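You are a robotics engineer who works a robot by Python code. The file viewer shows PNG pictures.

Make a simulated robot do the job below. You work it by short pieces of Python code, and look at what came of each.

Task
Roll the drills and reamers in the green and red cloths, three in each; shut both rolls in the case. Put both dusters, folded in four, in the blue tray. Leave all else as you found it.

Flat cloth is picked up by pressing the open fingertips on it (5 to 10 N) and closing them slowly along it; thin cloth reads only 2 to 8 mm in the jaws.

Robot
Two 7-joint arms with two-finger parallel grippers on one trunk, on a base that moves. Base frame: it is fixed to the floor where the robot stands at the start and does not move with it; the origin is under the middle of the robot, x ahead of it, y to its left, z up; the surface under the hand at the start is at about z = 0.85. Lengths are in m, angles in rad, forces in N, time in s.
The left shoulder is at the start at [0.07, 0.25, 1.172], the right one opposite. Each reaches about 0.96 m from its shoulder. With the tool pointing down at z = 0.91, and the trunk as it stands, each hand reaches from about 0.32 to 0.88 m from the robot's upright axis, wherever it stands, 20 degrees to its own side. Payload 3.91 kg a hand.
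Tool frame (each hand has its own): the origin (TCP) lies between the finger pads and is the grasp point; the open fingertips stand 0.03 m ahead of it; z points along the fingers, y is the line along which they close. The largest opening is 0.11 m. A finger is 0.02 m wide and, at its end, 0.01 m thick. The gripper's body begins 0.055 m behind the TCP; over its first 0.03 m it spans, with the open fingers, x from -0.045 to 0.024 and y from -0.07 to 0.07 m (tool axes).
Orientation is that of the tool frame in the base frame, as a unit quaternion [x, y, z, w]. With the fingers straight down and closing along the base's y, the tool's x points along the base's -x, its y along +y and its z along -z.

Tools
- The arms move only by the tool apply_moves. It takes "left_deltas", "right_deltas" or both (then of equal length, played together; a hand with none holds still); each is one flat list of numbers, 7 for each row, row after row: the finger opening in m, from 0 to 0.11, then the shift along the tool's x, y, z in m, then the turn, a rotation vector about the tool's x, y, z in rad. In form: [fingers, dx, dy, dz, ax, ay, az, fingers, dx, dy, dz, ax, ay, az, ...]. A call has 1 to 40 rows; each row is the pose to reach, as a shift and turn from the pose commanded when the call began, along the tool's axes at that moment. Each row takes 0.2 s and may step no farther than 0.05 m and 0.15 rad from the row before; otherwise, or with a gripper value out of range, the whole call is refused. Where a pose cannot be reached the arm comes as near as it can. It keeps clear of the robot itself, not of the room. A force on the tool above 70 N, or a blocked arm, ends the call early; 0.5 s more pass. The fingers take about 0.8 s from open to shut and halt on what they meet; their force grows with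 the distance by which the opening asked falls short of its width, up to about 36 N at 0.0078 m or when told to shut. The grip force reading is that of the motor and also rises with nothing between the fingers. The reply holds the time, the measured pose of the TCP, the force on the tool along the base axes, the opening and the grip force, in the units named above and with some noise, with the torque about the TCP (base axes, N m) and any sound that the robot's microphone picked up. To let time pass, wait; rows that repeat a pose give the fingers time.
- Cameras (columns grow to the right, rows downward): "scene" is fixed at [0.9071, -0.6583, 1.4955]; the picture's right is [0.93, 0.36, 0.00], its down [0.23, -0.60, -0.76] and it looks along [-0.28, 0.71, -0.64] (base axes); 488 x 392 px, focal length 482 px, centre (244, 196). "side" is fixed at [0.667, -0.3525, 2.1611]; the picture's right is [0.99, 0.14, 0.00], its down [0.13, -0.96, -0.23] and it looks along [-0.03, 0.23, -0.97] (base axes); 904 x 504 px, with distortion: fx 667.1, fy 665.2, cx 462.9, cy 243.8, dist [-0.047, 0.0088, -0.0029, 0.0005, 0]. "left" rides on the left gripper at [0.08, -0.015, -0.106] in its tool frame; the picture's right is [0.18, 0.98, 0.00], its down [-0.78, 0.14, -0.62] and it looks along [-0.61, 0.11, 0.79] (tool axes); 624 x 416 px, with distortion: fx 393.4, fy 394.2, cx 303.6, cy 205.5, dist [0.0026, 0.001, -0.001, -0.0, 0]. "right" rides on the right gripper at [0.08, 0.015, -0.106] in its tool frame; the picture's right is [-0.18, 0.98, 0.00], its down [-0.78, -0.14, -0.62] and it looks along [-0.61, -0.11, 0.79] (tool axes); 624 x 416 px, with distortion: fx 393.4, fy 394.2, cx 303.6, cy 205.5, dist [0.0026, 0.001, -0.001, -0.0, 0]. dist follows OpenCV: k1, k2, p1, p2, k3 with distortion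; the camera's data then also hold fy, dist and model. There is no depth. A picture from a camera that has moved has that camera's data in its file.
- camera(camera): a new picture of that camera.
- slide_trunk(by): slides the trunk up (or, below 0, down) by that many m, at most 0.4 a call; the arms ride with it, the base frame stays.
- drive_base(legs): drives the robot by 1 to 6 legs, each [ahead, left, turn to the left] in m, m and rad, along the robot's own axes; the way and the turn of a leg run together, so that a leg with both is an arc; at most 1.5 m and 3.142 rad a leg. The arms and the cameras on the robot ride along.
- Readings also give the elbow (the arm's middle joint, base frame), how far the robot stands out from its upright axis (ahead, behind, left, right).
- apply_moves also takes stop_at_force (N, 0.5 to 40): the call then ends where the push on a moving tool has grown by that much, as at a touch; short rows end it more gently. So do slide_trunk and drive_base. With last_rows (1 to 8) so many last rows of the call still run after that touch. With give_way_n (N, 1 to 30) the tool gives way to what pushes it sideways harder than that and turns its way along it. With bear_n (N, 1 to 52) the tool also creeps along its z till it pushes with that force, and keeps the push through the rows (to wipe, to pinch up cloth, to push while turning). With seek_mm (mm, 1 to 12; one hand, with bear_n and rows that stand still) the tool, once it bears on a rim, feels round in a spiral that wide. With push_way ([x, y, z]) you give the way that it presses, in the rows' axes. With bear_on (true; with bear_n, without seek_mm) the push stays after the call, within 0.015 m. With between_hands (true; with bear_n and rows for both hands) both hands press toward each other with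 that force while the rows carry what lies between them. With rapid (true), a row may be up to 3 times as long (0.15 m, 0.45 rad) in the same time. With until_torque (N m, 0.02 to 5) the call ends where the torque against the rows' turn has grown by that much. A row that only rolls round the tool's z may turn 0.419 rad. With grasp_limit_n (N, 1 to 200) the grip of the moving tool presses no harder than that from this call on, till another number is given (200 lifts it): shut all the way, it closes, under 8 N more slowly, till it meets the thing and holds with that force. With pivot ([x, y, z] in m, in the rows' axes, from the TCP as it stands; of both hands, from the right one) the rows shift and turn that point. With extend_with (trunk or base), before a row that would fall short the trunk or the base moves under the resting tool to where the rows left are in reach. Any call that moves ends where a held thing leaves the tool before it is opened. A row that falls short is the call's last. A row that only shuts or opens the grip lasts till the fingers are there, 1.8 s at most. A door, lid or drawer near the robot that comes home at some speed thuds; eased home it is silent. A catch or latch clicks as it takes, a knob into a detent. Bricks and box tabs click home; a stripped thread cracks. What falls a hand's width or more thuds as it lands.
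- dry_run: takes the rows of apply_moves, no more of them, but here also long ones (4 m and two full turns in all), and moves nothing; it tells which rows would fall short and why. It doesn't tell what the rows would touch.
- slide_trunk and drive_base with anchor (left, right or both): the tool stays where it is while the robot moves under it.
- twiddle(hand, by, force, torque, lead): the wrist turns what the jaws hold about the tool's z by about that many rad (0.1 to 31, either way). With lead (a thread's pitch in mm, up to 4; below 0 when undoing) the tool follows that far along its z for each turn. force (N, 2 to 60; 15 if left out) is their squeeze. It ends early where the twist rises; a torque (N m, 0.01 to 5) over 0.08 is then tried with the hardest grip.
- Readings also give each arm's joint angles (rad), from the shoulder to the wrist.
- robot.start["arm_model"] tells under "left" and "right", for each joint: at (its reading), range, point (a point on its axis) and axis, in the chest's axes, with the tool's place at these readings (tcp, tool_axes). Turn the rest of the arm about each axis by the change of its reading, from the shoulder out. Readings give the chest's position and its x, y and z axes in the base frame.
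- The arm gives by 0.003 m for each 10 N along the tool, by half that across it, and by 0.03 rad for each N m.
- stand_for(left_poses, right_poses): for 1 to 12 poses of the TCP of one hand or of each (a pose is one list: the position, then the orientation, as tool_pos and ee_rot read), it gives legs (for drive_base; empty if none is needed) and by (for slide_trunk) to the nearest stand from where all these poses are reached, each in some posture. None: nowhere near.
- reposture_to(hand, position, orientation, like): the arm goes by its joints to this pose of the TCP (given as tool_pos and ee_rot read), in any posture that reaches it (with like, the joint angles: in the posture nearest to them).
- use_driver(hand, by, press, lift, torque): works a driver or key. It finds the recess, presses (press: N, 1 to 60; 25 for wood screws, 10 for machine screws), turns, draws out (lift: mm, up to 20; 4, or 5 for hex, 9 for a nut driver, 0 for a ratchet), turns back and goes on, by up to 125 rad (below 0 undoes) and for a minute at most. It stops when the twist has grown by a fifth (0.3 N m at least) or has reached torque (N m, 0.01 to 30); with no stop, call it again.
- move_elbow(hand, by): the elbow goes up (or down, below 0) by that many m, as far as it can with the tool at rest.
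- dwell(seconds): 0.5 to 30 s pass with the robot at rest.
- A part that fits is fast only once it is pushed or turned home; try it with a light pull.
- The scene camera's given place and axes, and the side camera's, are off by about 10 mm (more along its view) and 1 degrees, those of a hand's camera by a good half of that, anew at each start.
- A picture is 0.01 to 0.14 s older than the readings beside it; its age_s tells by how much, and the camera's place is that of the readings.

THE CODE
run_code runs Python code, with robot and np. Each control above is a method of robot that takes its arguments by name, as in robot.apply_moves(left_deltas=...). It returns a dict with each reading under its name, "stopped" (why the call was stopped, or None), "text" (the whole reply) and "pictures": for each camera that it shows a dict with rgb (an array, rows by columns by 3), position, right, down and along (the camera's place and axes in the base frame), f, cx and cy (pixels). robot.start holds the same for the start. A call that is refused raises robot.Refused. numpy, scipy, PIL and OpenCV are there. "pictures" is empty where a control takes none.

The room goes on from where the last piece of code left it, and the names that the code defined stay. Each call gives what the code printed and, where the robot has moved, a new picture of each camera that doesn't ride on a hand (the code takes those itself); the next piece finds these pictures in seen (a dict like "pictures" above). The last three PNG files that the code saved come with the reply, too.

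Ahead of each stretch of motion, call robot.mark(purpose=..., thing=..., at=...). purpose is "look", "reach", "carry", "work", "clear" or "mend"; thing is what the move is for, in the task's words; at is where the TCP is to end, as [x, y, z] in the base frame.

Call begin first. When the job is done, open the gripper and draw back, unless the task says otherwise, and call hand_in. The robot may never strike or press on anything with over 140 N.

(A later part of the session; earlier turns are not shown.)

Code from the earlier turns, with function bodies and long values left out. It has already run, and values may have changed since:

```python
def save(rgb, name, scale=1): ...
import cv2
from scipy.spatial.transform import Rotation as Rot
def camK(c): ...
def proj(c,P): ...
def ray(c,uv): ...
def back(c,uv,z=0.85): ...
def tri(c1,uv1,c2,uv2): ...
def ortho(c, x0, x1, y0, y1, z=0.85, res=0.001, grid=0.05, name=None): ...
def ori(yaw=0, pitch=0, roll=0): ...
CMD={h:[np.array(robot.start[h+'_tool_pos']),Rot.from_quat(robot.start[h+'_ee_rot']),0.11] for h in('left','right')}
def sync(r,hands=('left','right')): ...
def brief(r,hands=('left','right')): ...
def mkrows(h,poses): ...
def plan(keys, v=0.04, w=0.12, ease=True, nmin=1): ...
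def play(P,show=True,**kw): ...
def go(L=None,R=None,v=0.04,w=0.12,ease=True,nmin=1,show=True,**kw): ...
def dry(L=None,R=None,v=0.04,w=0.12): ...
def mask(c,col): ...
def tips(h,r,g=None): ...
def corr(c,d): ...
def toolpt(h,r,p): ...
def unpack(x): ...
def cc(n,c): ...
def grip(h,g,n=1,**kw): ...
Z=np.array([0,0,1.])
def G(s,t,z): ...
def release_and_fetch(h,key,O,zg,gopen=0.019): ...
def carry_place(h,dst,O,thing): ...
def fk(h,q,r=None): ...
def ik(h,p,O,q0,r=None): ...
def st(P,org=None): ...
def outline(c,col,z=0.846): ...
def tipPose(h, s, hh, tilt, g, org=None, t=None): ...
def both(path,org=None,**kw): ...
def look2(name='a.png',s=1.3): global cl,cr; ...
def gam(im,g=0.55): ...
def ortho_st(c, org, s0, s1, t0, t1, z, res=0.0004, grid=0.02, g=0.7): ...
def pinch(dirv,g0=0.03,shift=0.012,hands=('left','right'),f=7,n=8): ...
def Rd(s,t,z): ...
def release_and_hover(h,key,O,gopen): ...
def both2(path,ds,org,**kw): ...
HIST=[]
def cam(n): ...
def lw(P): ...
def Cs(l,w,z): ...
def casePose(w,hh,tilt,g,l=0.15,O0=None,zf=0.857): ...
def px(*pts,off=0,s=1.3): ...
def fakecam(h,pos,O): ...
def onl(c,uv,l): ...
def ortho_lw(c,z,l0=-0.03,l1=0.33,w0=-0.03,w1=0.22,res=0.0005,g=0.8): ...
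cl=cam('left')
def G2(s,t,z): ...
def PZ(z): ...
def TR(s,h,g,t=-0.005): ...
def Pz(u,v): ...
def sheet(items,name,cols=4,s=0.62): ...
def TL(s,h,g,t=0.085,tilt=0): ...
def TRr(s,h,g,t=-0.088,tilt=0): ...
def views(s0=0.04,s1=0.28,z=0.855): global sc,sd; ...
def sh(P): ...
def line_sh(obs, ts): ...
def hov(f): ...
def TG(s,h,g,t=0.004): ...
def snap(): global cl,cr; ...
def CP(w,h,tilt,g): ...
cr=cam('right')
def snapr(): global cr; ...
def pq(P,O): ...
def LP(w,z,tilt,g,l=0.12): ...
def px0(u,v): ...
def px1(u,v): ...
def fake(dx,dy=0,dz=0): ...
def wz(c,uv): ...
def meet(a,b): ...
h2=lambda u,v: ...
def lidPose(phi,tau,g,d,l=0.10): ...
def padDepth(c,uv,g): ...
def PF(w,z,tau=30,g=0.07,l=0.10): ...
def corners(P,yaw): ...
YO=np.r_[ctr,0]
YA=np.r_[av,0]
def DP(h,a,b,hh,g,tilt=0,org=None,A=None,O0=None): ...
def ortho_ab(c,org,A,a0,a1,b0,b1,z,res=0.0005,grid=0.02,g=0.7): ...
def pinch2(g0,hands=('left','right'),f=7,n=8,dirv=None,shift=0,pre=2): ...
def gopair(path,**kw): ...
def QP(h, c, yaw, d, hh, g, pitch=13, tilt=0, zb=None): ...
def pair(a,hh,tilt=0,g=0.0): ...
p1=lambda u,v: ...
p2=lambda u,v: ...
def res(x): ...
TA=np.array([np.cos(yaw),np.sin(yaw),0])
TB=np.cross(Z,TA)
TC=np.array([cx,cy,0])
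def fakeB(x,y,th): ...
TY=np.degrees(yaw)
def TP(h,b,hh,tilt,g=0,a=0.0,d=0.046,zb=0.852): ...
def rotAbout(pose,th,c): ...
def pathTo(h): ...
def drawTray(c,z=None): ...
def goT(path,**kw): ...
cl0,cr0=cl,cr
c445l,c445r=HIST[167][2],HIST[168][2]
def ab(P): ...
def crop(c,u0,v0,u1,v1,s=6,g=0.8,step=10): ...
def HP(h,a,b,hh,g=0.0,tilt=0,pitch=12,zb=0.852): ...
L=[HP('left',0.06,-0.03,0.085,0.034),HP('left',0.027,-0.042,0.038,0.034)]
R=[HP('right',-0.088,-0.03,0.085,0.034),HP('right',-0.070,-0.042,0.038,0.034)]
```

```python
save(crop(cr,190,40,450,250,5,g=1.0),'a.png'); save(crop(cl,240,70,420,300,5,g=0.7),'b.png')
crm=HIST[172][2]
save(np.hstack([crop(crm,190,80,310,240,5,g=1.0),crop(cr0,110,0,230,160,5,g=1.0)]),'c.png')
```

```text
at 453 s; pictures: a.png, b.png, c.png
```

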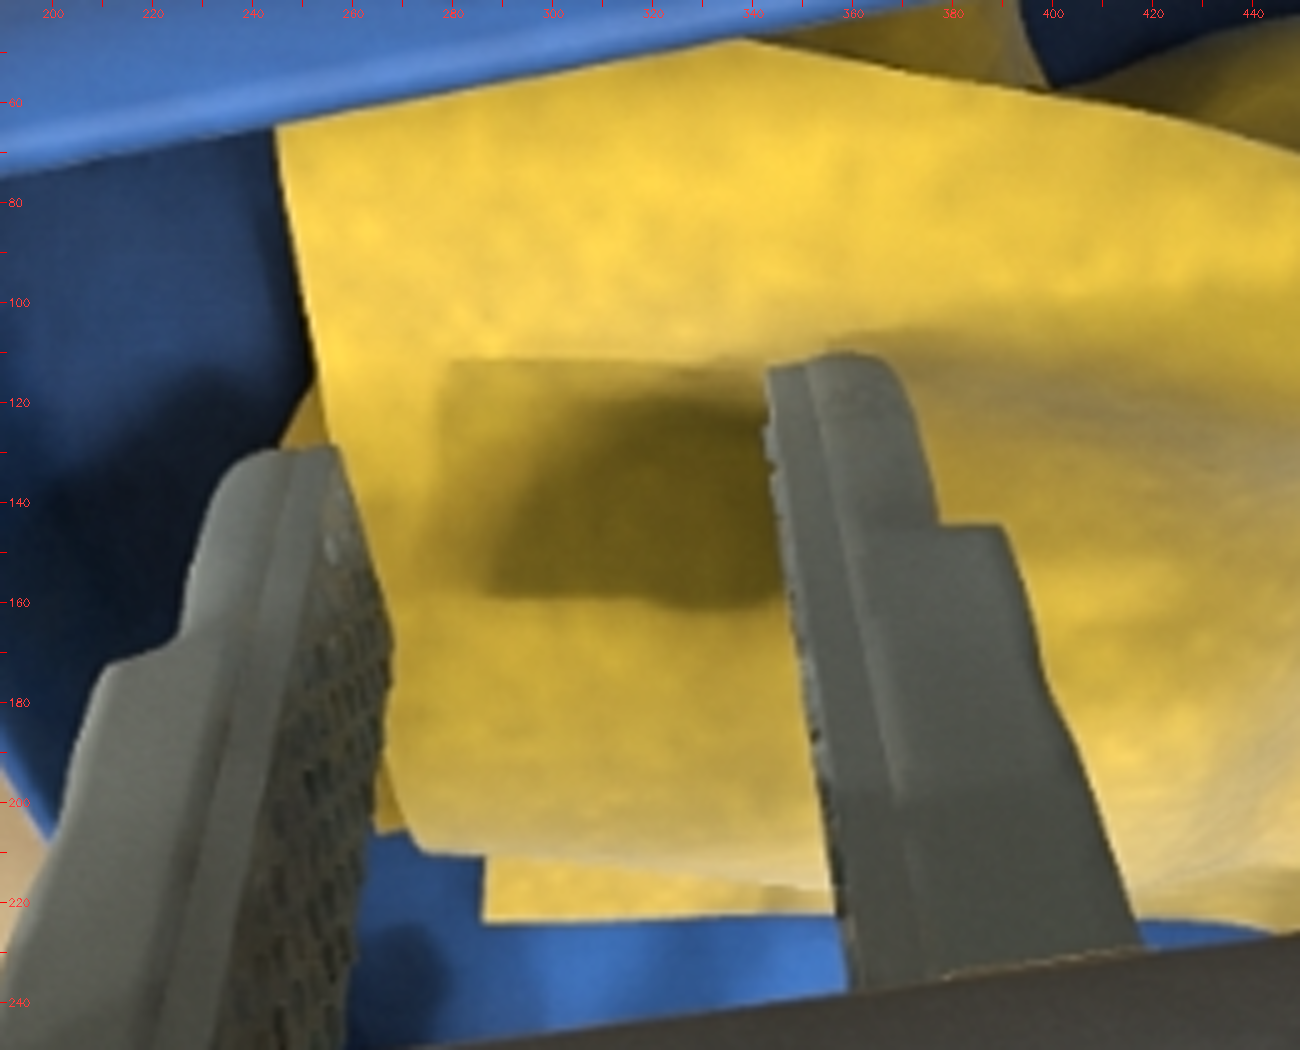

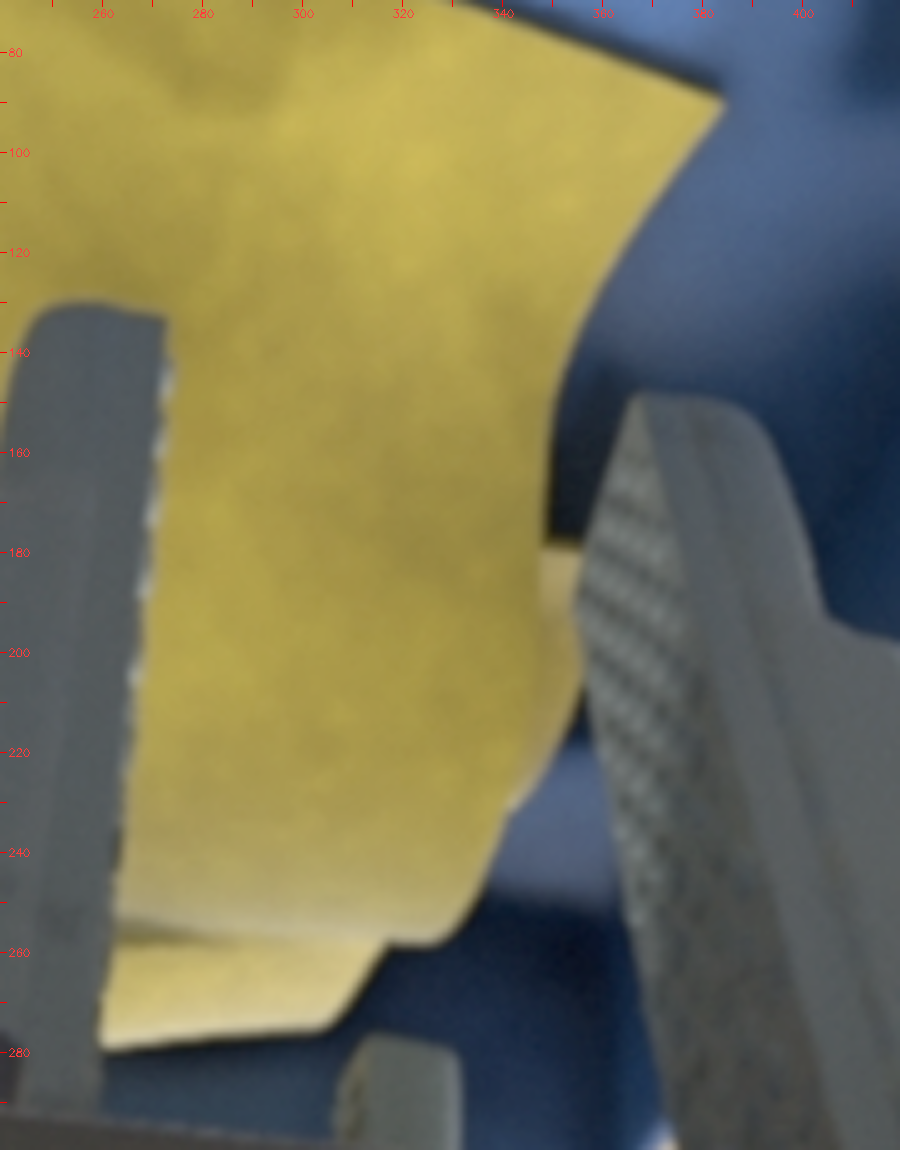

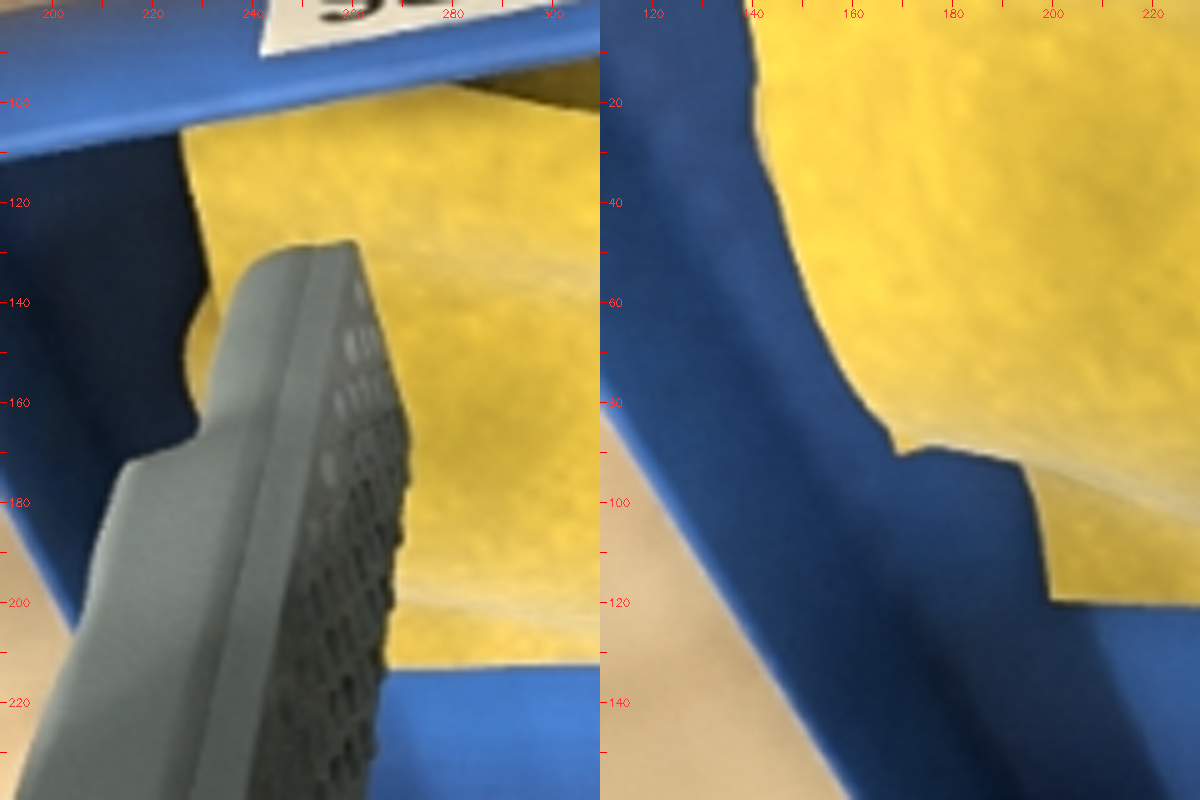

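```python
L=[HP('left',0.029,-0.042,0.024,0.034,0,15),HP('left',0.029,-0.042,0.007,0.034,0,15)]
R=[HP('right',-0.082,-0.041,0.028,0.033,0,4),HP('right',-0.083,-0.0405,0.007,0.033,0,4)]
r=dry(L=L,R=R)
if 'every row' in r['text']:
    robot.mark(purpose='mend',thing='yellow duster',at=HP('left',0.029,-0.042,0.0)[0].round(3).tolist())
    r=go(L=L,R=R,v=[0.012,0.008],w=0.06)
    look2('a.png')
```

```text
2 rows: every row is in reach
t=454.2 stopped=None
 left pos=[0.525, -0.7789, 0.8887] F=[-0.1, -0.4, 0.2] open=0.0341 gf=0.0 q=[1.47, 0.12, -1.68, 1.28, 1.77, -1.41, -1.53]
 right pos=[0.4093, -0.7391, 0.8918] F=[1.1, 0.3, 1.3] open=0.0332 gf=0.0 q=[1.35, 0.71, -1.57, 2.1, -1.85, 1.49, -2.23]
 left joints allow a turn about the tool's z of: [1.396, -4.887] | right joints allow a turn about the tool's z of: [5.411, -0.698]
at 454 s; pictures: scene, side, a.png
```

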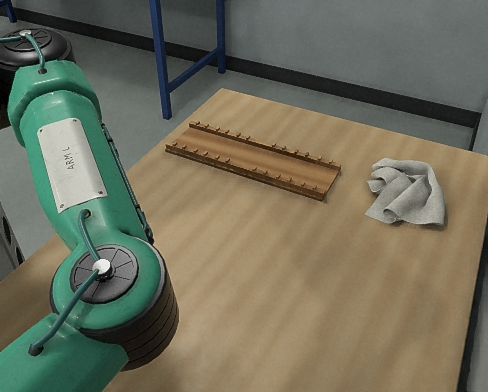

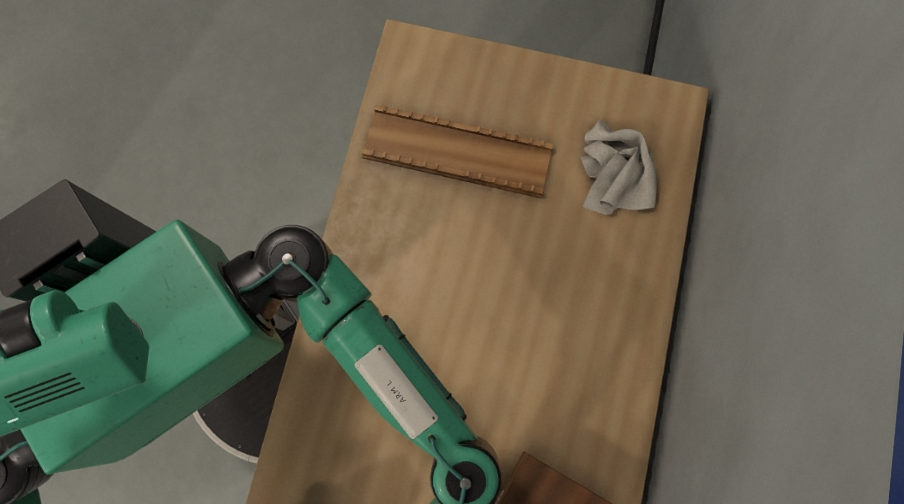

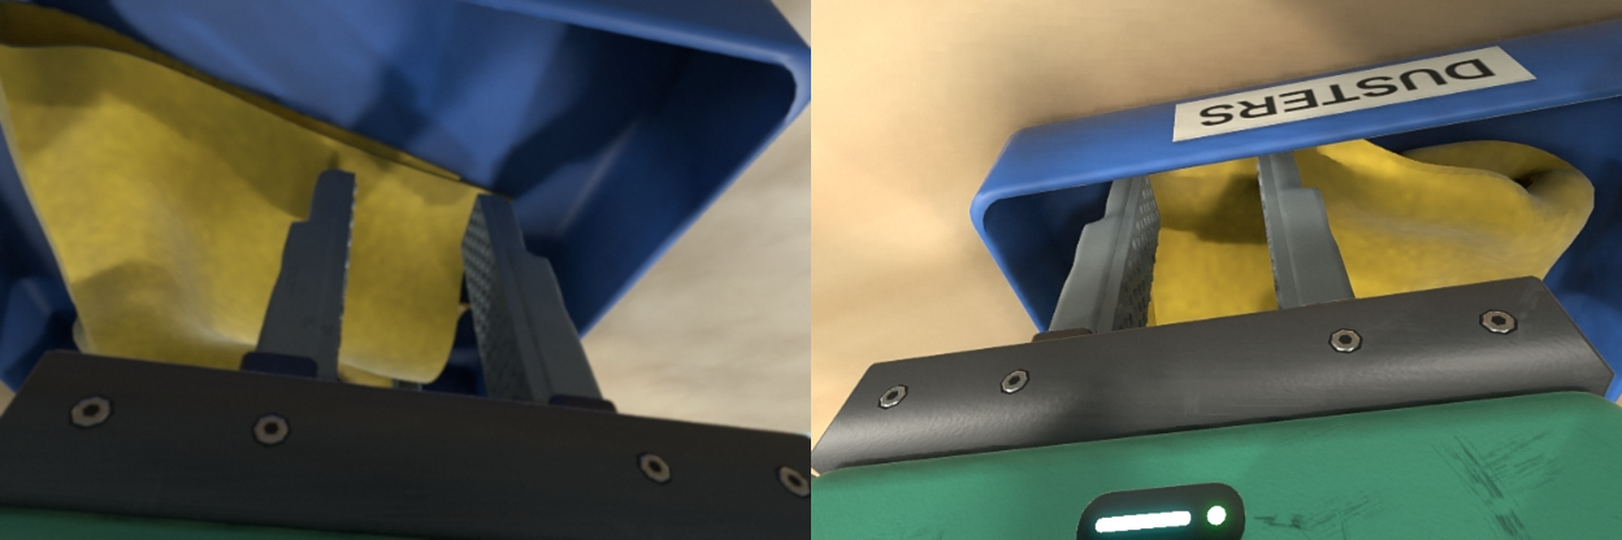

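```python
save(crop(cl,200,60,400,180,7,g=0.6),'a.png'); save(crop(cl,0,0,240,120,6,g=0.6),'b.png')
```

```text
at 454 s; pictures: a.png, b.png
```

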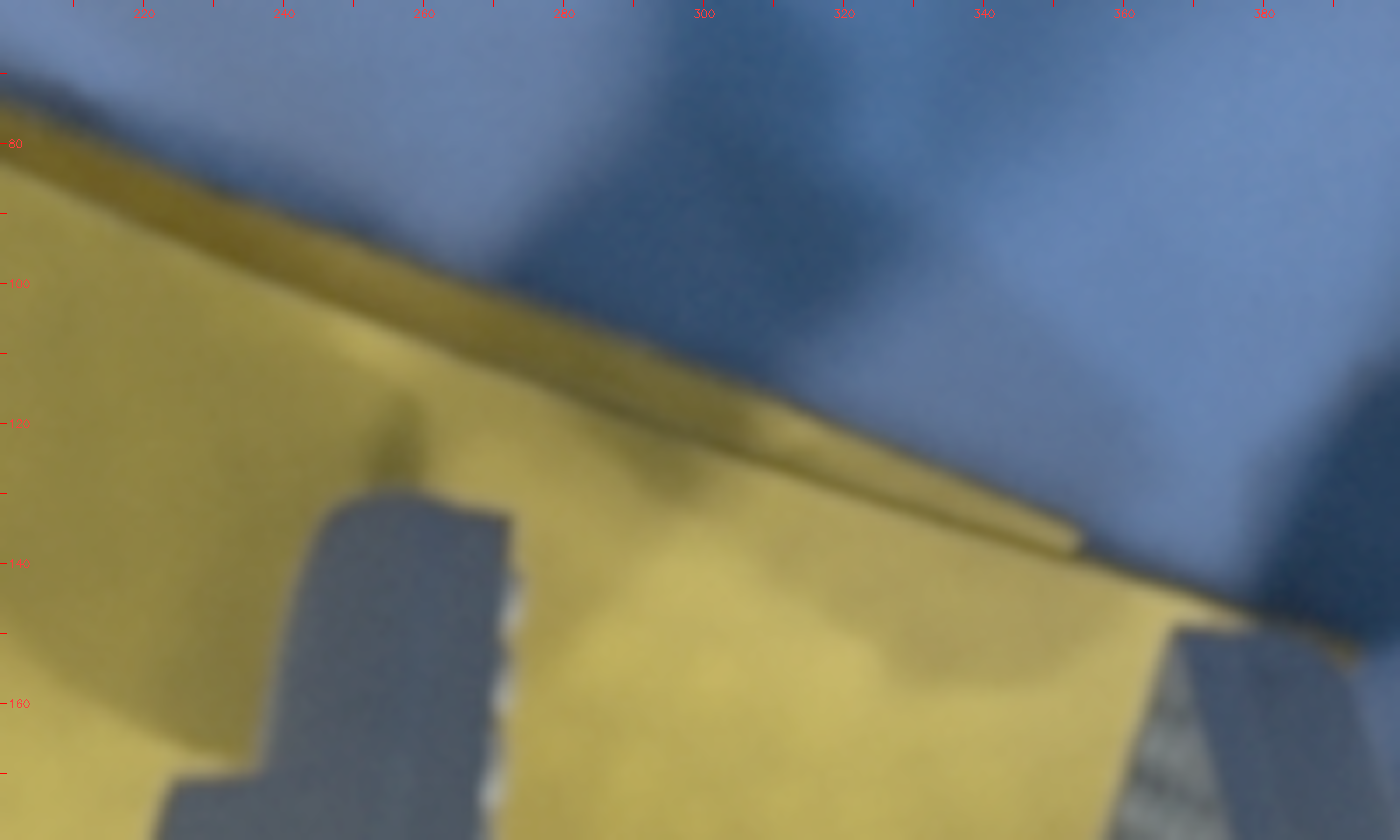

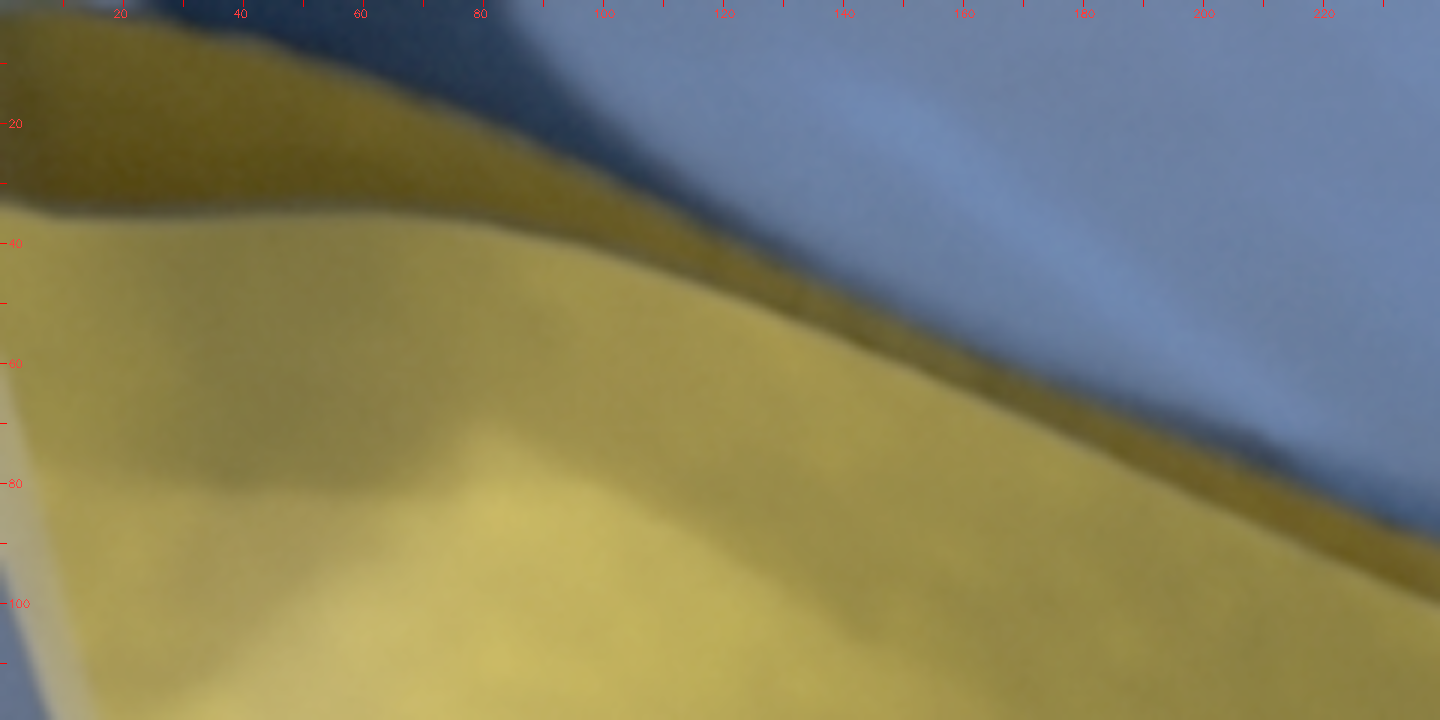

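```python
save(np.hstack([crop(HIST[i][2],230,0,410,180,4,g=0.7,step=20) for i in (159,161)]),'a.png')
save(np.hstack([crop(HIST[163][2],230,0,410,180,4,g=0.7,step=20),crop(HIST[165][2],260,60,440,240,4,g=0.7,step=20)]),'b.png')
save(np.hstack([crop(HIST[i][2],240,60,420,240,4,g=0.7,step=20) for i in (155,157)]),'c.png')
```

```text
at 454 s; pictures: a.png, b.png, c.png
```

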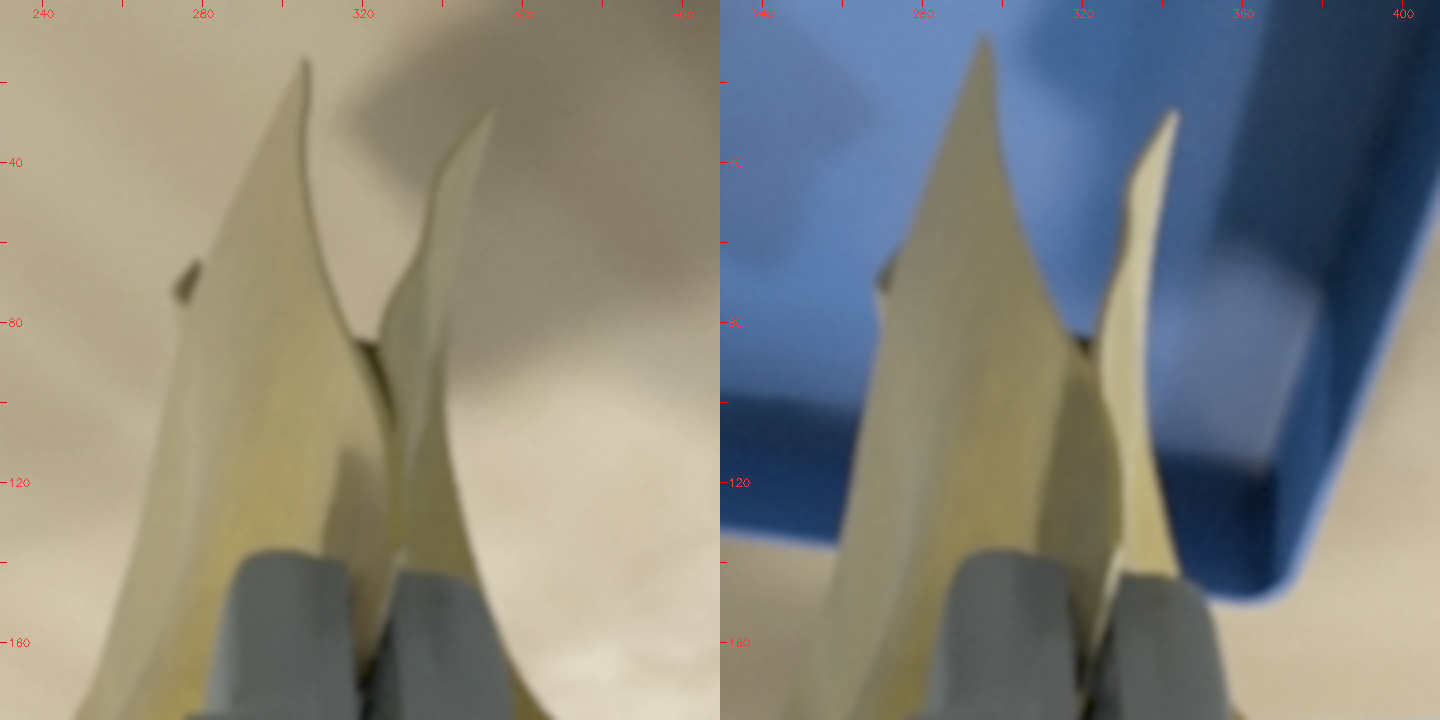

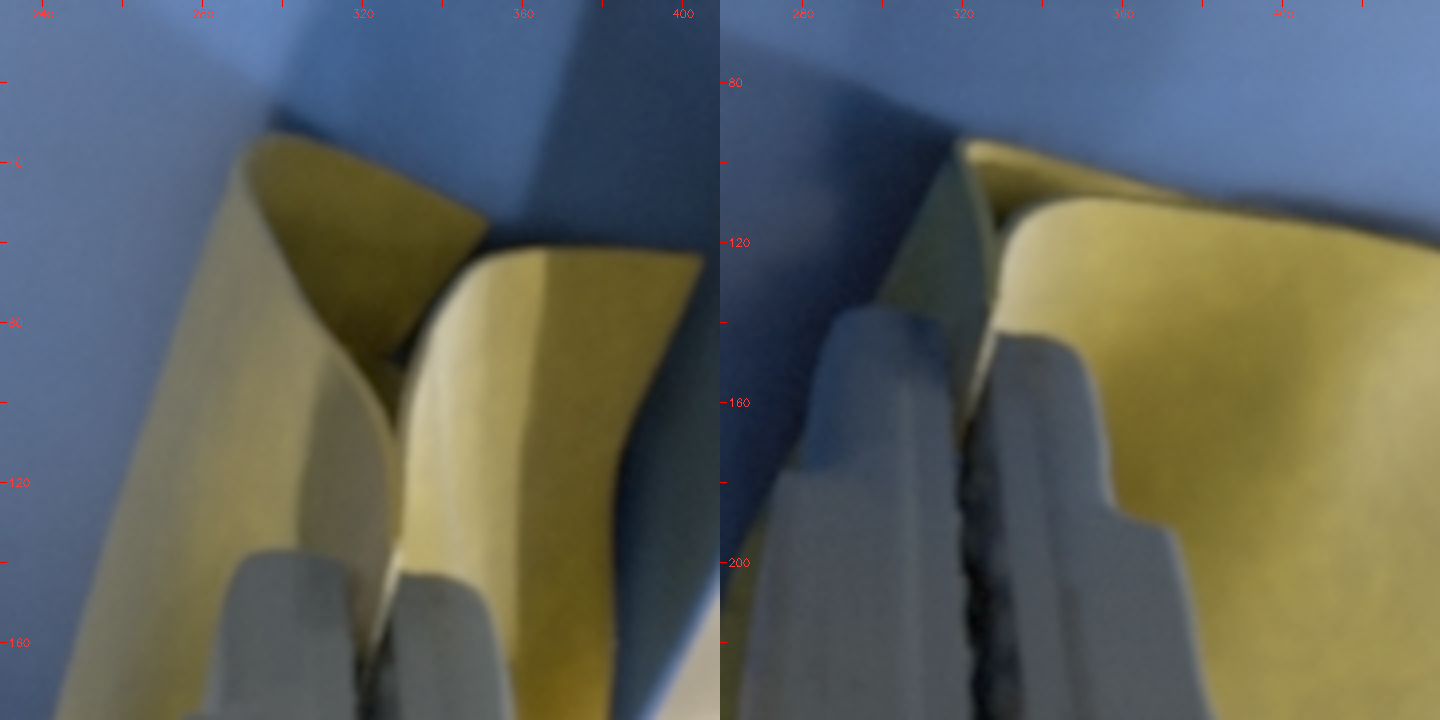

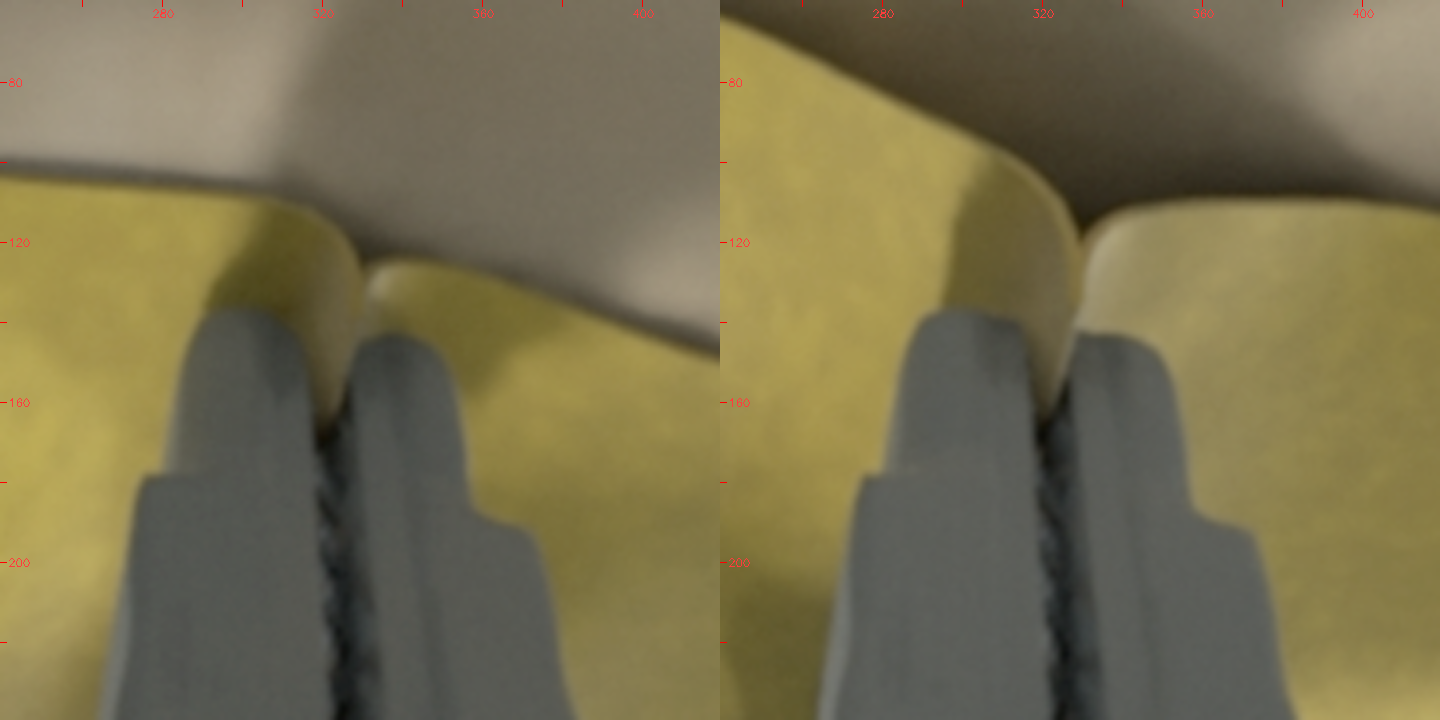

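```python
robot.mark(purpose='mend',thing='yellow duster',at=HP('left',0.052,-0.041,0.003)[0].round(3).tolist())
r=go(L=[HP('left',0.022,-0.041,0.009,0.034,7,15)],R=[HP('right',-0.082,-0.045,0.06,0.033,0,6)],v=0.025,w=0.06)
p0,O0_,g0=CMD['left']
rows=[(p0,O0_,0.034)]*3+[(p0+TA*0.03*i/5,O0_,0.034) for i in range(1,6)]
r=play({'left':rows},bear_n=4)
look2('a.png')
save(crop(cl,160,20,440,220,5,g=0.6),'b.png')
```

```text
t=455.3 stopped=None
 left pos=[0.5179, -0.7794, 0.8905] F=[0.1, -0.5, -0.2] open=0.0341 gf=0.1 q=[1.48, 0.06, -1.7, 1.2, 1.8, -1.52, -1.52]
 right pos=[0.4085, -0.7439, 0.944] F=[1.1, 0.2, 0.0] open=0.0334 gf=0.1 q=[1.42, 0.73, -1.5, 2.13, -1.77, 1.54, -2.23]
 left joints allow a turn about the tool's z of: [1.396, -4.887] | right joints allow a turn about the tool's z of: [5.411, -0.698]
t=457.2 stopped=None
 left pos=[0.5428, -0.7867, 0.8837] F=[-1.9, 0.1, 7.5] open=0.0341 gf=0.0 q=[1.46, 0.06, -1.69, 1.13, 1.79, -1.53, -1.59]
 left joints allow a turn about the tool's z of: [1.396, -4.712]
at 457 s; pictures: scene, side, a.png, b.png
```

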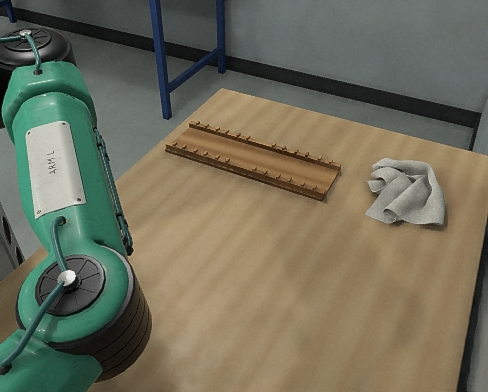

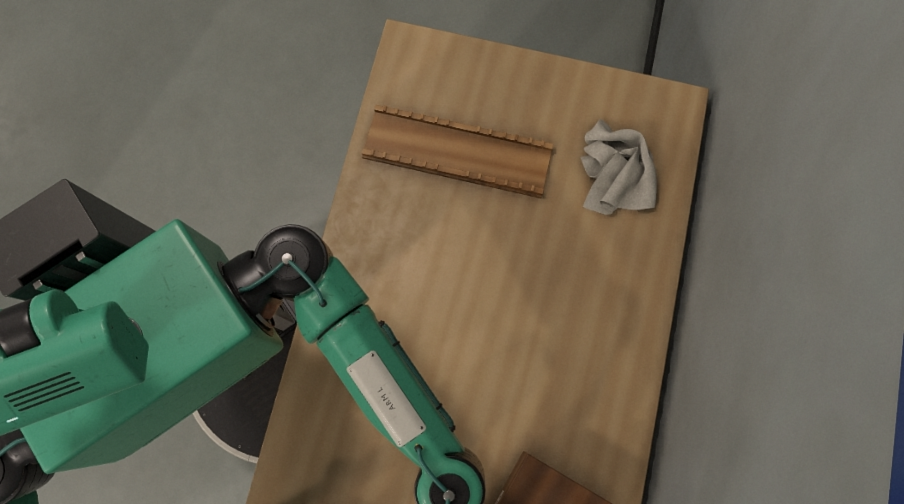

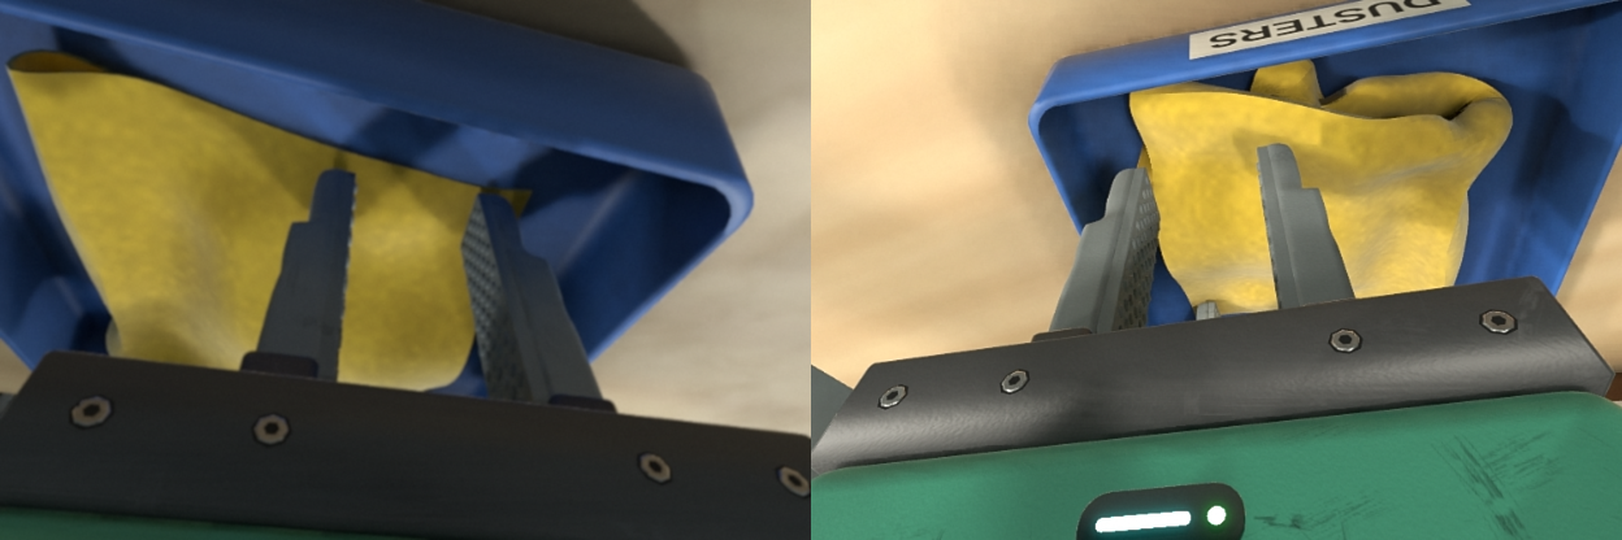

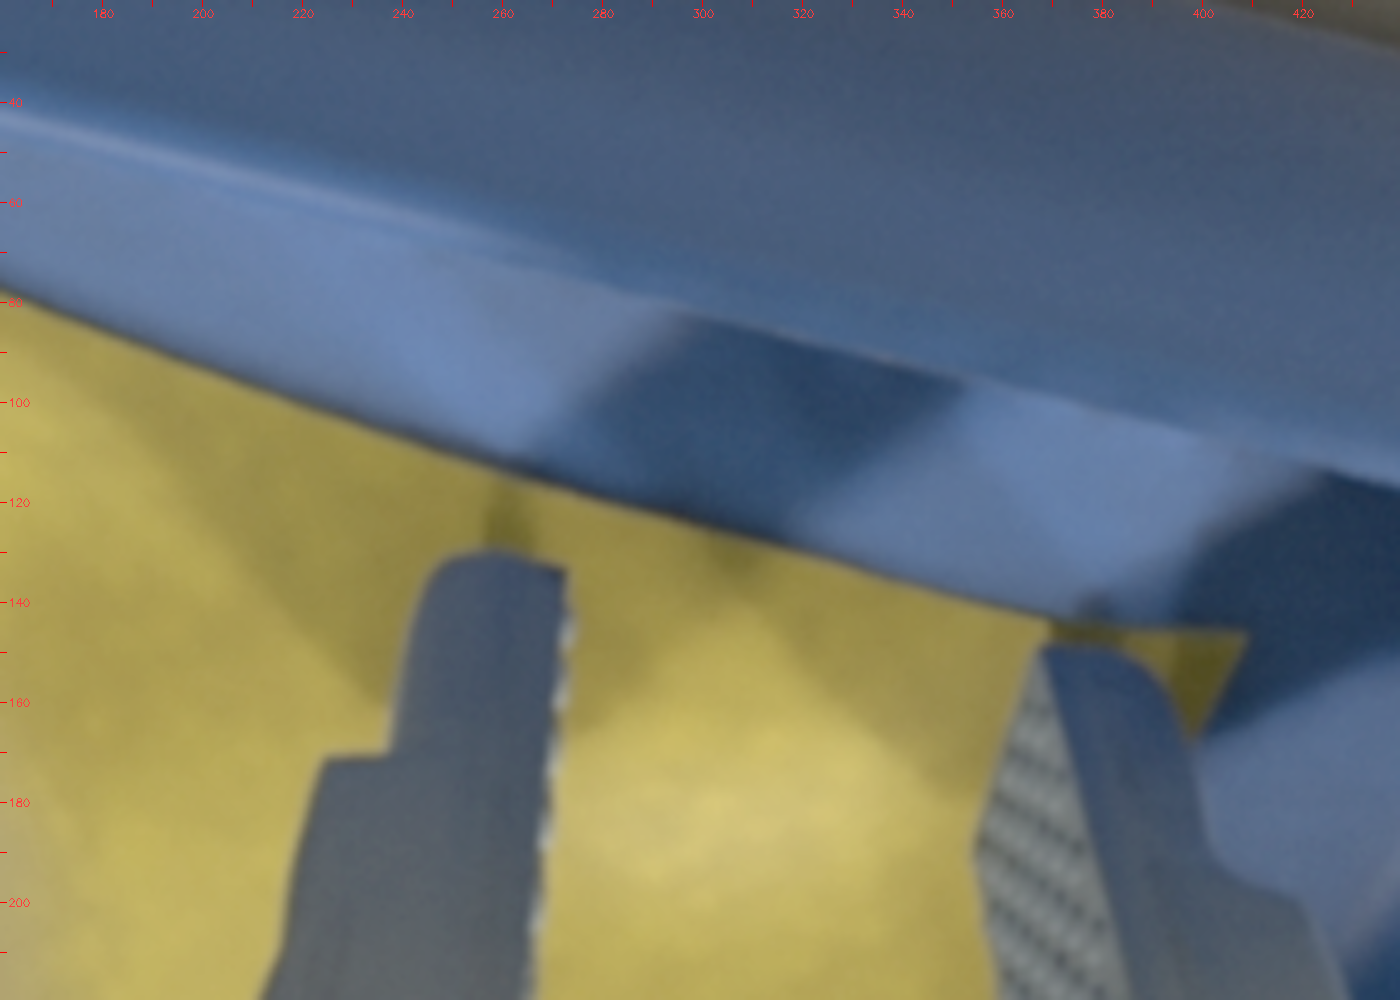

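```python
p0,O0_,_=CMD['left']
piv=p0+O0_.apply([0,0,0.03])-TB*0.021
Rr=Rot.from_rotvec(TA*np.radians(-7))
p1=piv+Rr.apply(p0-piv); O1=Rr*O0_
robot.mark(purpose='mend',thing='yellow duster',at=p1.round(3).tolist())
rows=[(p0+(p1-p0)*0.5,Rot.from_rotvec(TA*np.radians(-3.5))*O0_,0.034),(p1,O1,0.034),(p1,O1,0.034)]+[(p1,O1,0.034*max(0,1-i/7)) for i in range(1,10)]
r=play({'left':rows},bear_n=7)
CMD['left'][0]=CMD['left'][0]-Z*0.002
if r['left_opening']>0.0008:
    r=go(L=[HP('left',0.05,-0.03,0.02,0,0,15),HP('left',0.05,0.0,0.07,0,0,15)],v=[0.012,0.022])
look2('a.png')
```

```text
t=461.5 stopped=None
 left pos=[0.5458, -0.7838, 0.8811] F=[-0.9, 0.8, 7.2] open=0.0022 gf=35.6 q=[1.44, 0.13, -1.66, 1.22, 1.75, -1.44, -1.59]
 left joints allow a turn about the tool's z of: [1.396, -4.712]
t=463.1 stopped=None
 left pos=[0.5574, -0.7445, 0.9506] F=[-0.4, -0.5, -0.6] open=0.0020 gf=36.1 q=[1.52, 0.25, -1.6, 1.42, 1.79, -1.5, -1.51]
 left joints allow a turn about the tool's z of: [1.396, -4.887]
at 463 s; pictures: scene, side, a.png
```

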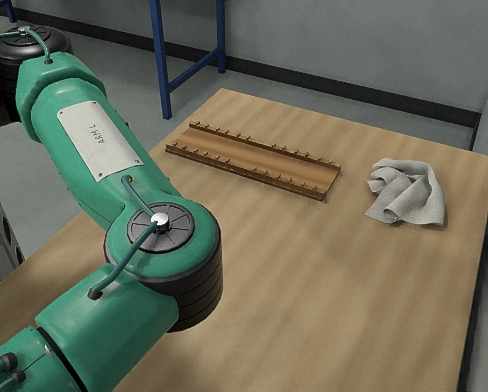

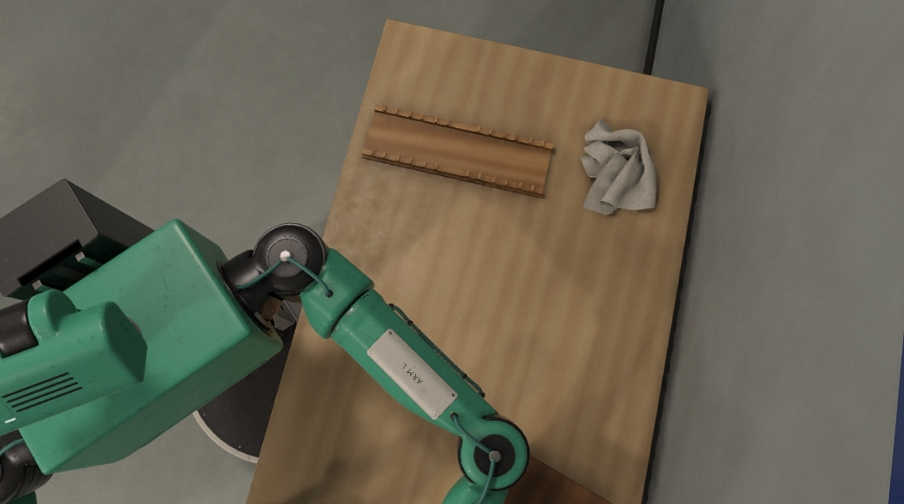

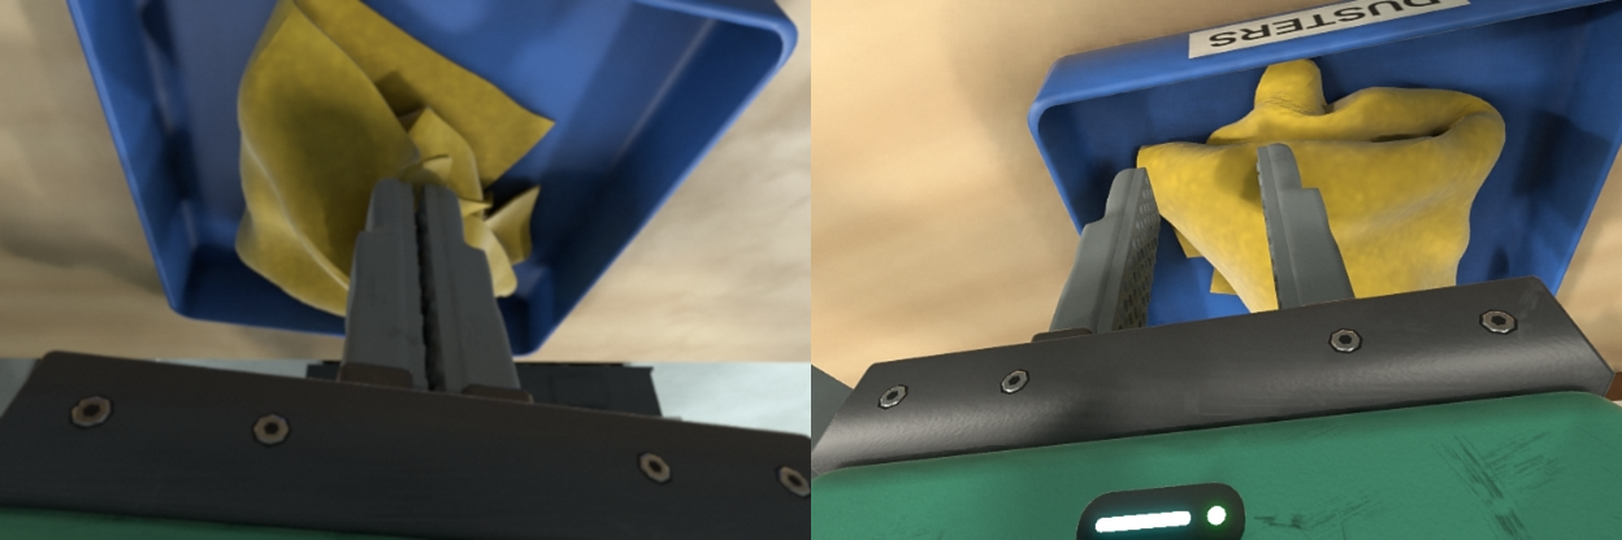

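```python
Pc=back(cl,[(425.4,94.6),(300,20),(385,135)],0.851); print(ab(Pc))
def HPy(h,a,b,hh,g,yaw,tilt=0,pitch=12,zb=0.852): return QP(h,TC+a*TA+b*TB,yaw,0,hh,g,pitch,tilt,zb=zb)
L=[HPy('left',0.068,0.07,0.095,0,TY-6,-8,12),HPy('left',0.085,0.13,0.085,0,TY-12,-18,10)]
R=[HPy('right',-0.06,-0.055,0.075,0.034,TY-6,4,4),HPy('right',0.015,-0.04,0.06,0.034,TY-16,4,2)]
r=dry(L=L,R=R)
print(YO,YA)
```

```text
[[ 0.038  -0.0589  0.851 ]
 [ 0.0648  0.0128  0.851 ]
 [ 0.0064 -0.0478  0.851 ]]
5 rows: every row is in reach
[ 0.8545  -0.15025  0.     ] [ 0.98757401 -0.15715463  0.        ]
at 463 s; pictures: scene, side
```

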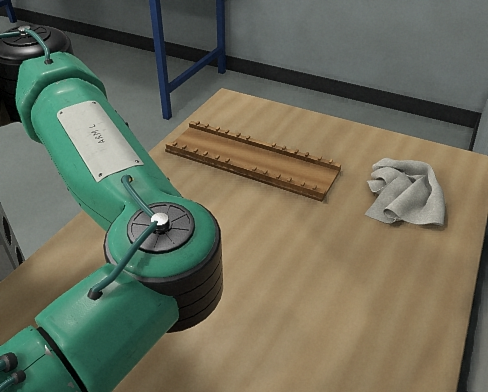

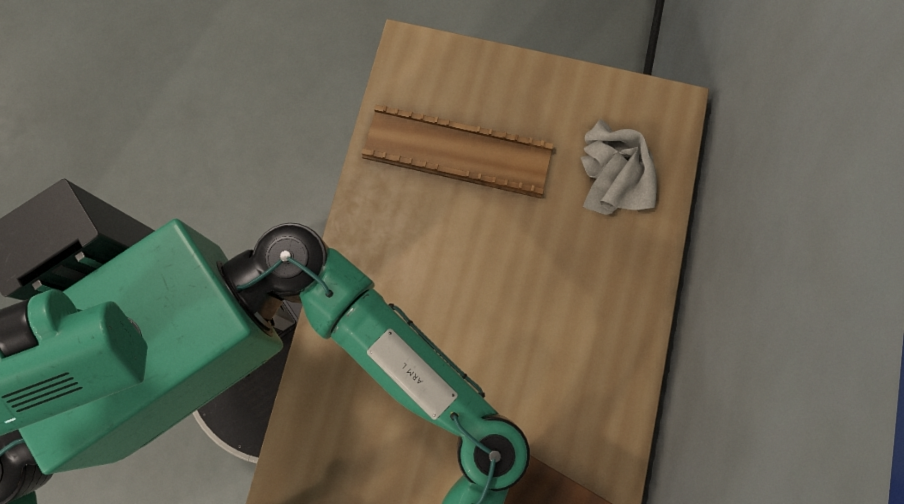

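```python
R=[HPy('right',-0.06,-0.055,0.075,0.034,TY-7,4,4),HPy('right',0.022,-0.04,0.05,0.034,TY-20,3,1)]
robot.mark(purpose='mend',thing='yellow duster',at=HP('right',0.036,-0.034,0.0)[0].round(3).tolist())
r=go(L=L,R=R,v=0.028,w=0.1)
look2('a.png')
save(np.hstack([ortho_ab(c,np.r_[TC[:2],0],TA,-0.1,0.13,-0.13,0.13,z,0.0004) for c,z in ((cl,0.851),(cr,0.851))]),'b.png')
```

```text
t=465.3 stopped=None
 left pos=[0.6327, -0.6246, 0.964] F=[-0.5, -0.6, -0.3] open=0.0020 gf=35.8 q=[1.43, 0.72, -1.49, 1.83, 1.7, -1.32, -1.82]
 right pos=[0.5103, -0.773, 0.9332] F=[0.9, -0.1, 0.0] open=0.0334 gf=0.0 q=[1.4, 0.52, -1.49, 1.74, -1.71, 1.53, -2.06]
 left joints allow a turn about the tool's z of: [1.047, -4.887] | right joints allow a turn about the tool's z of: [5.236, -0.873]
at 466 s; pictures: scene, side, a.png, b.png
```

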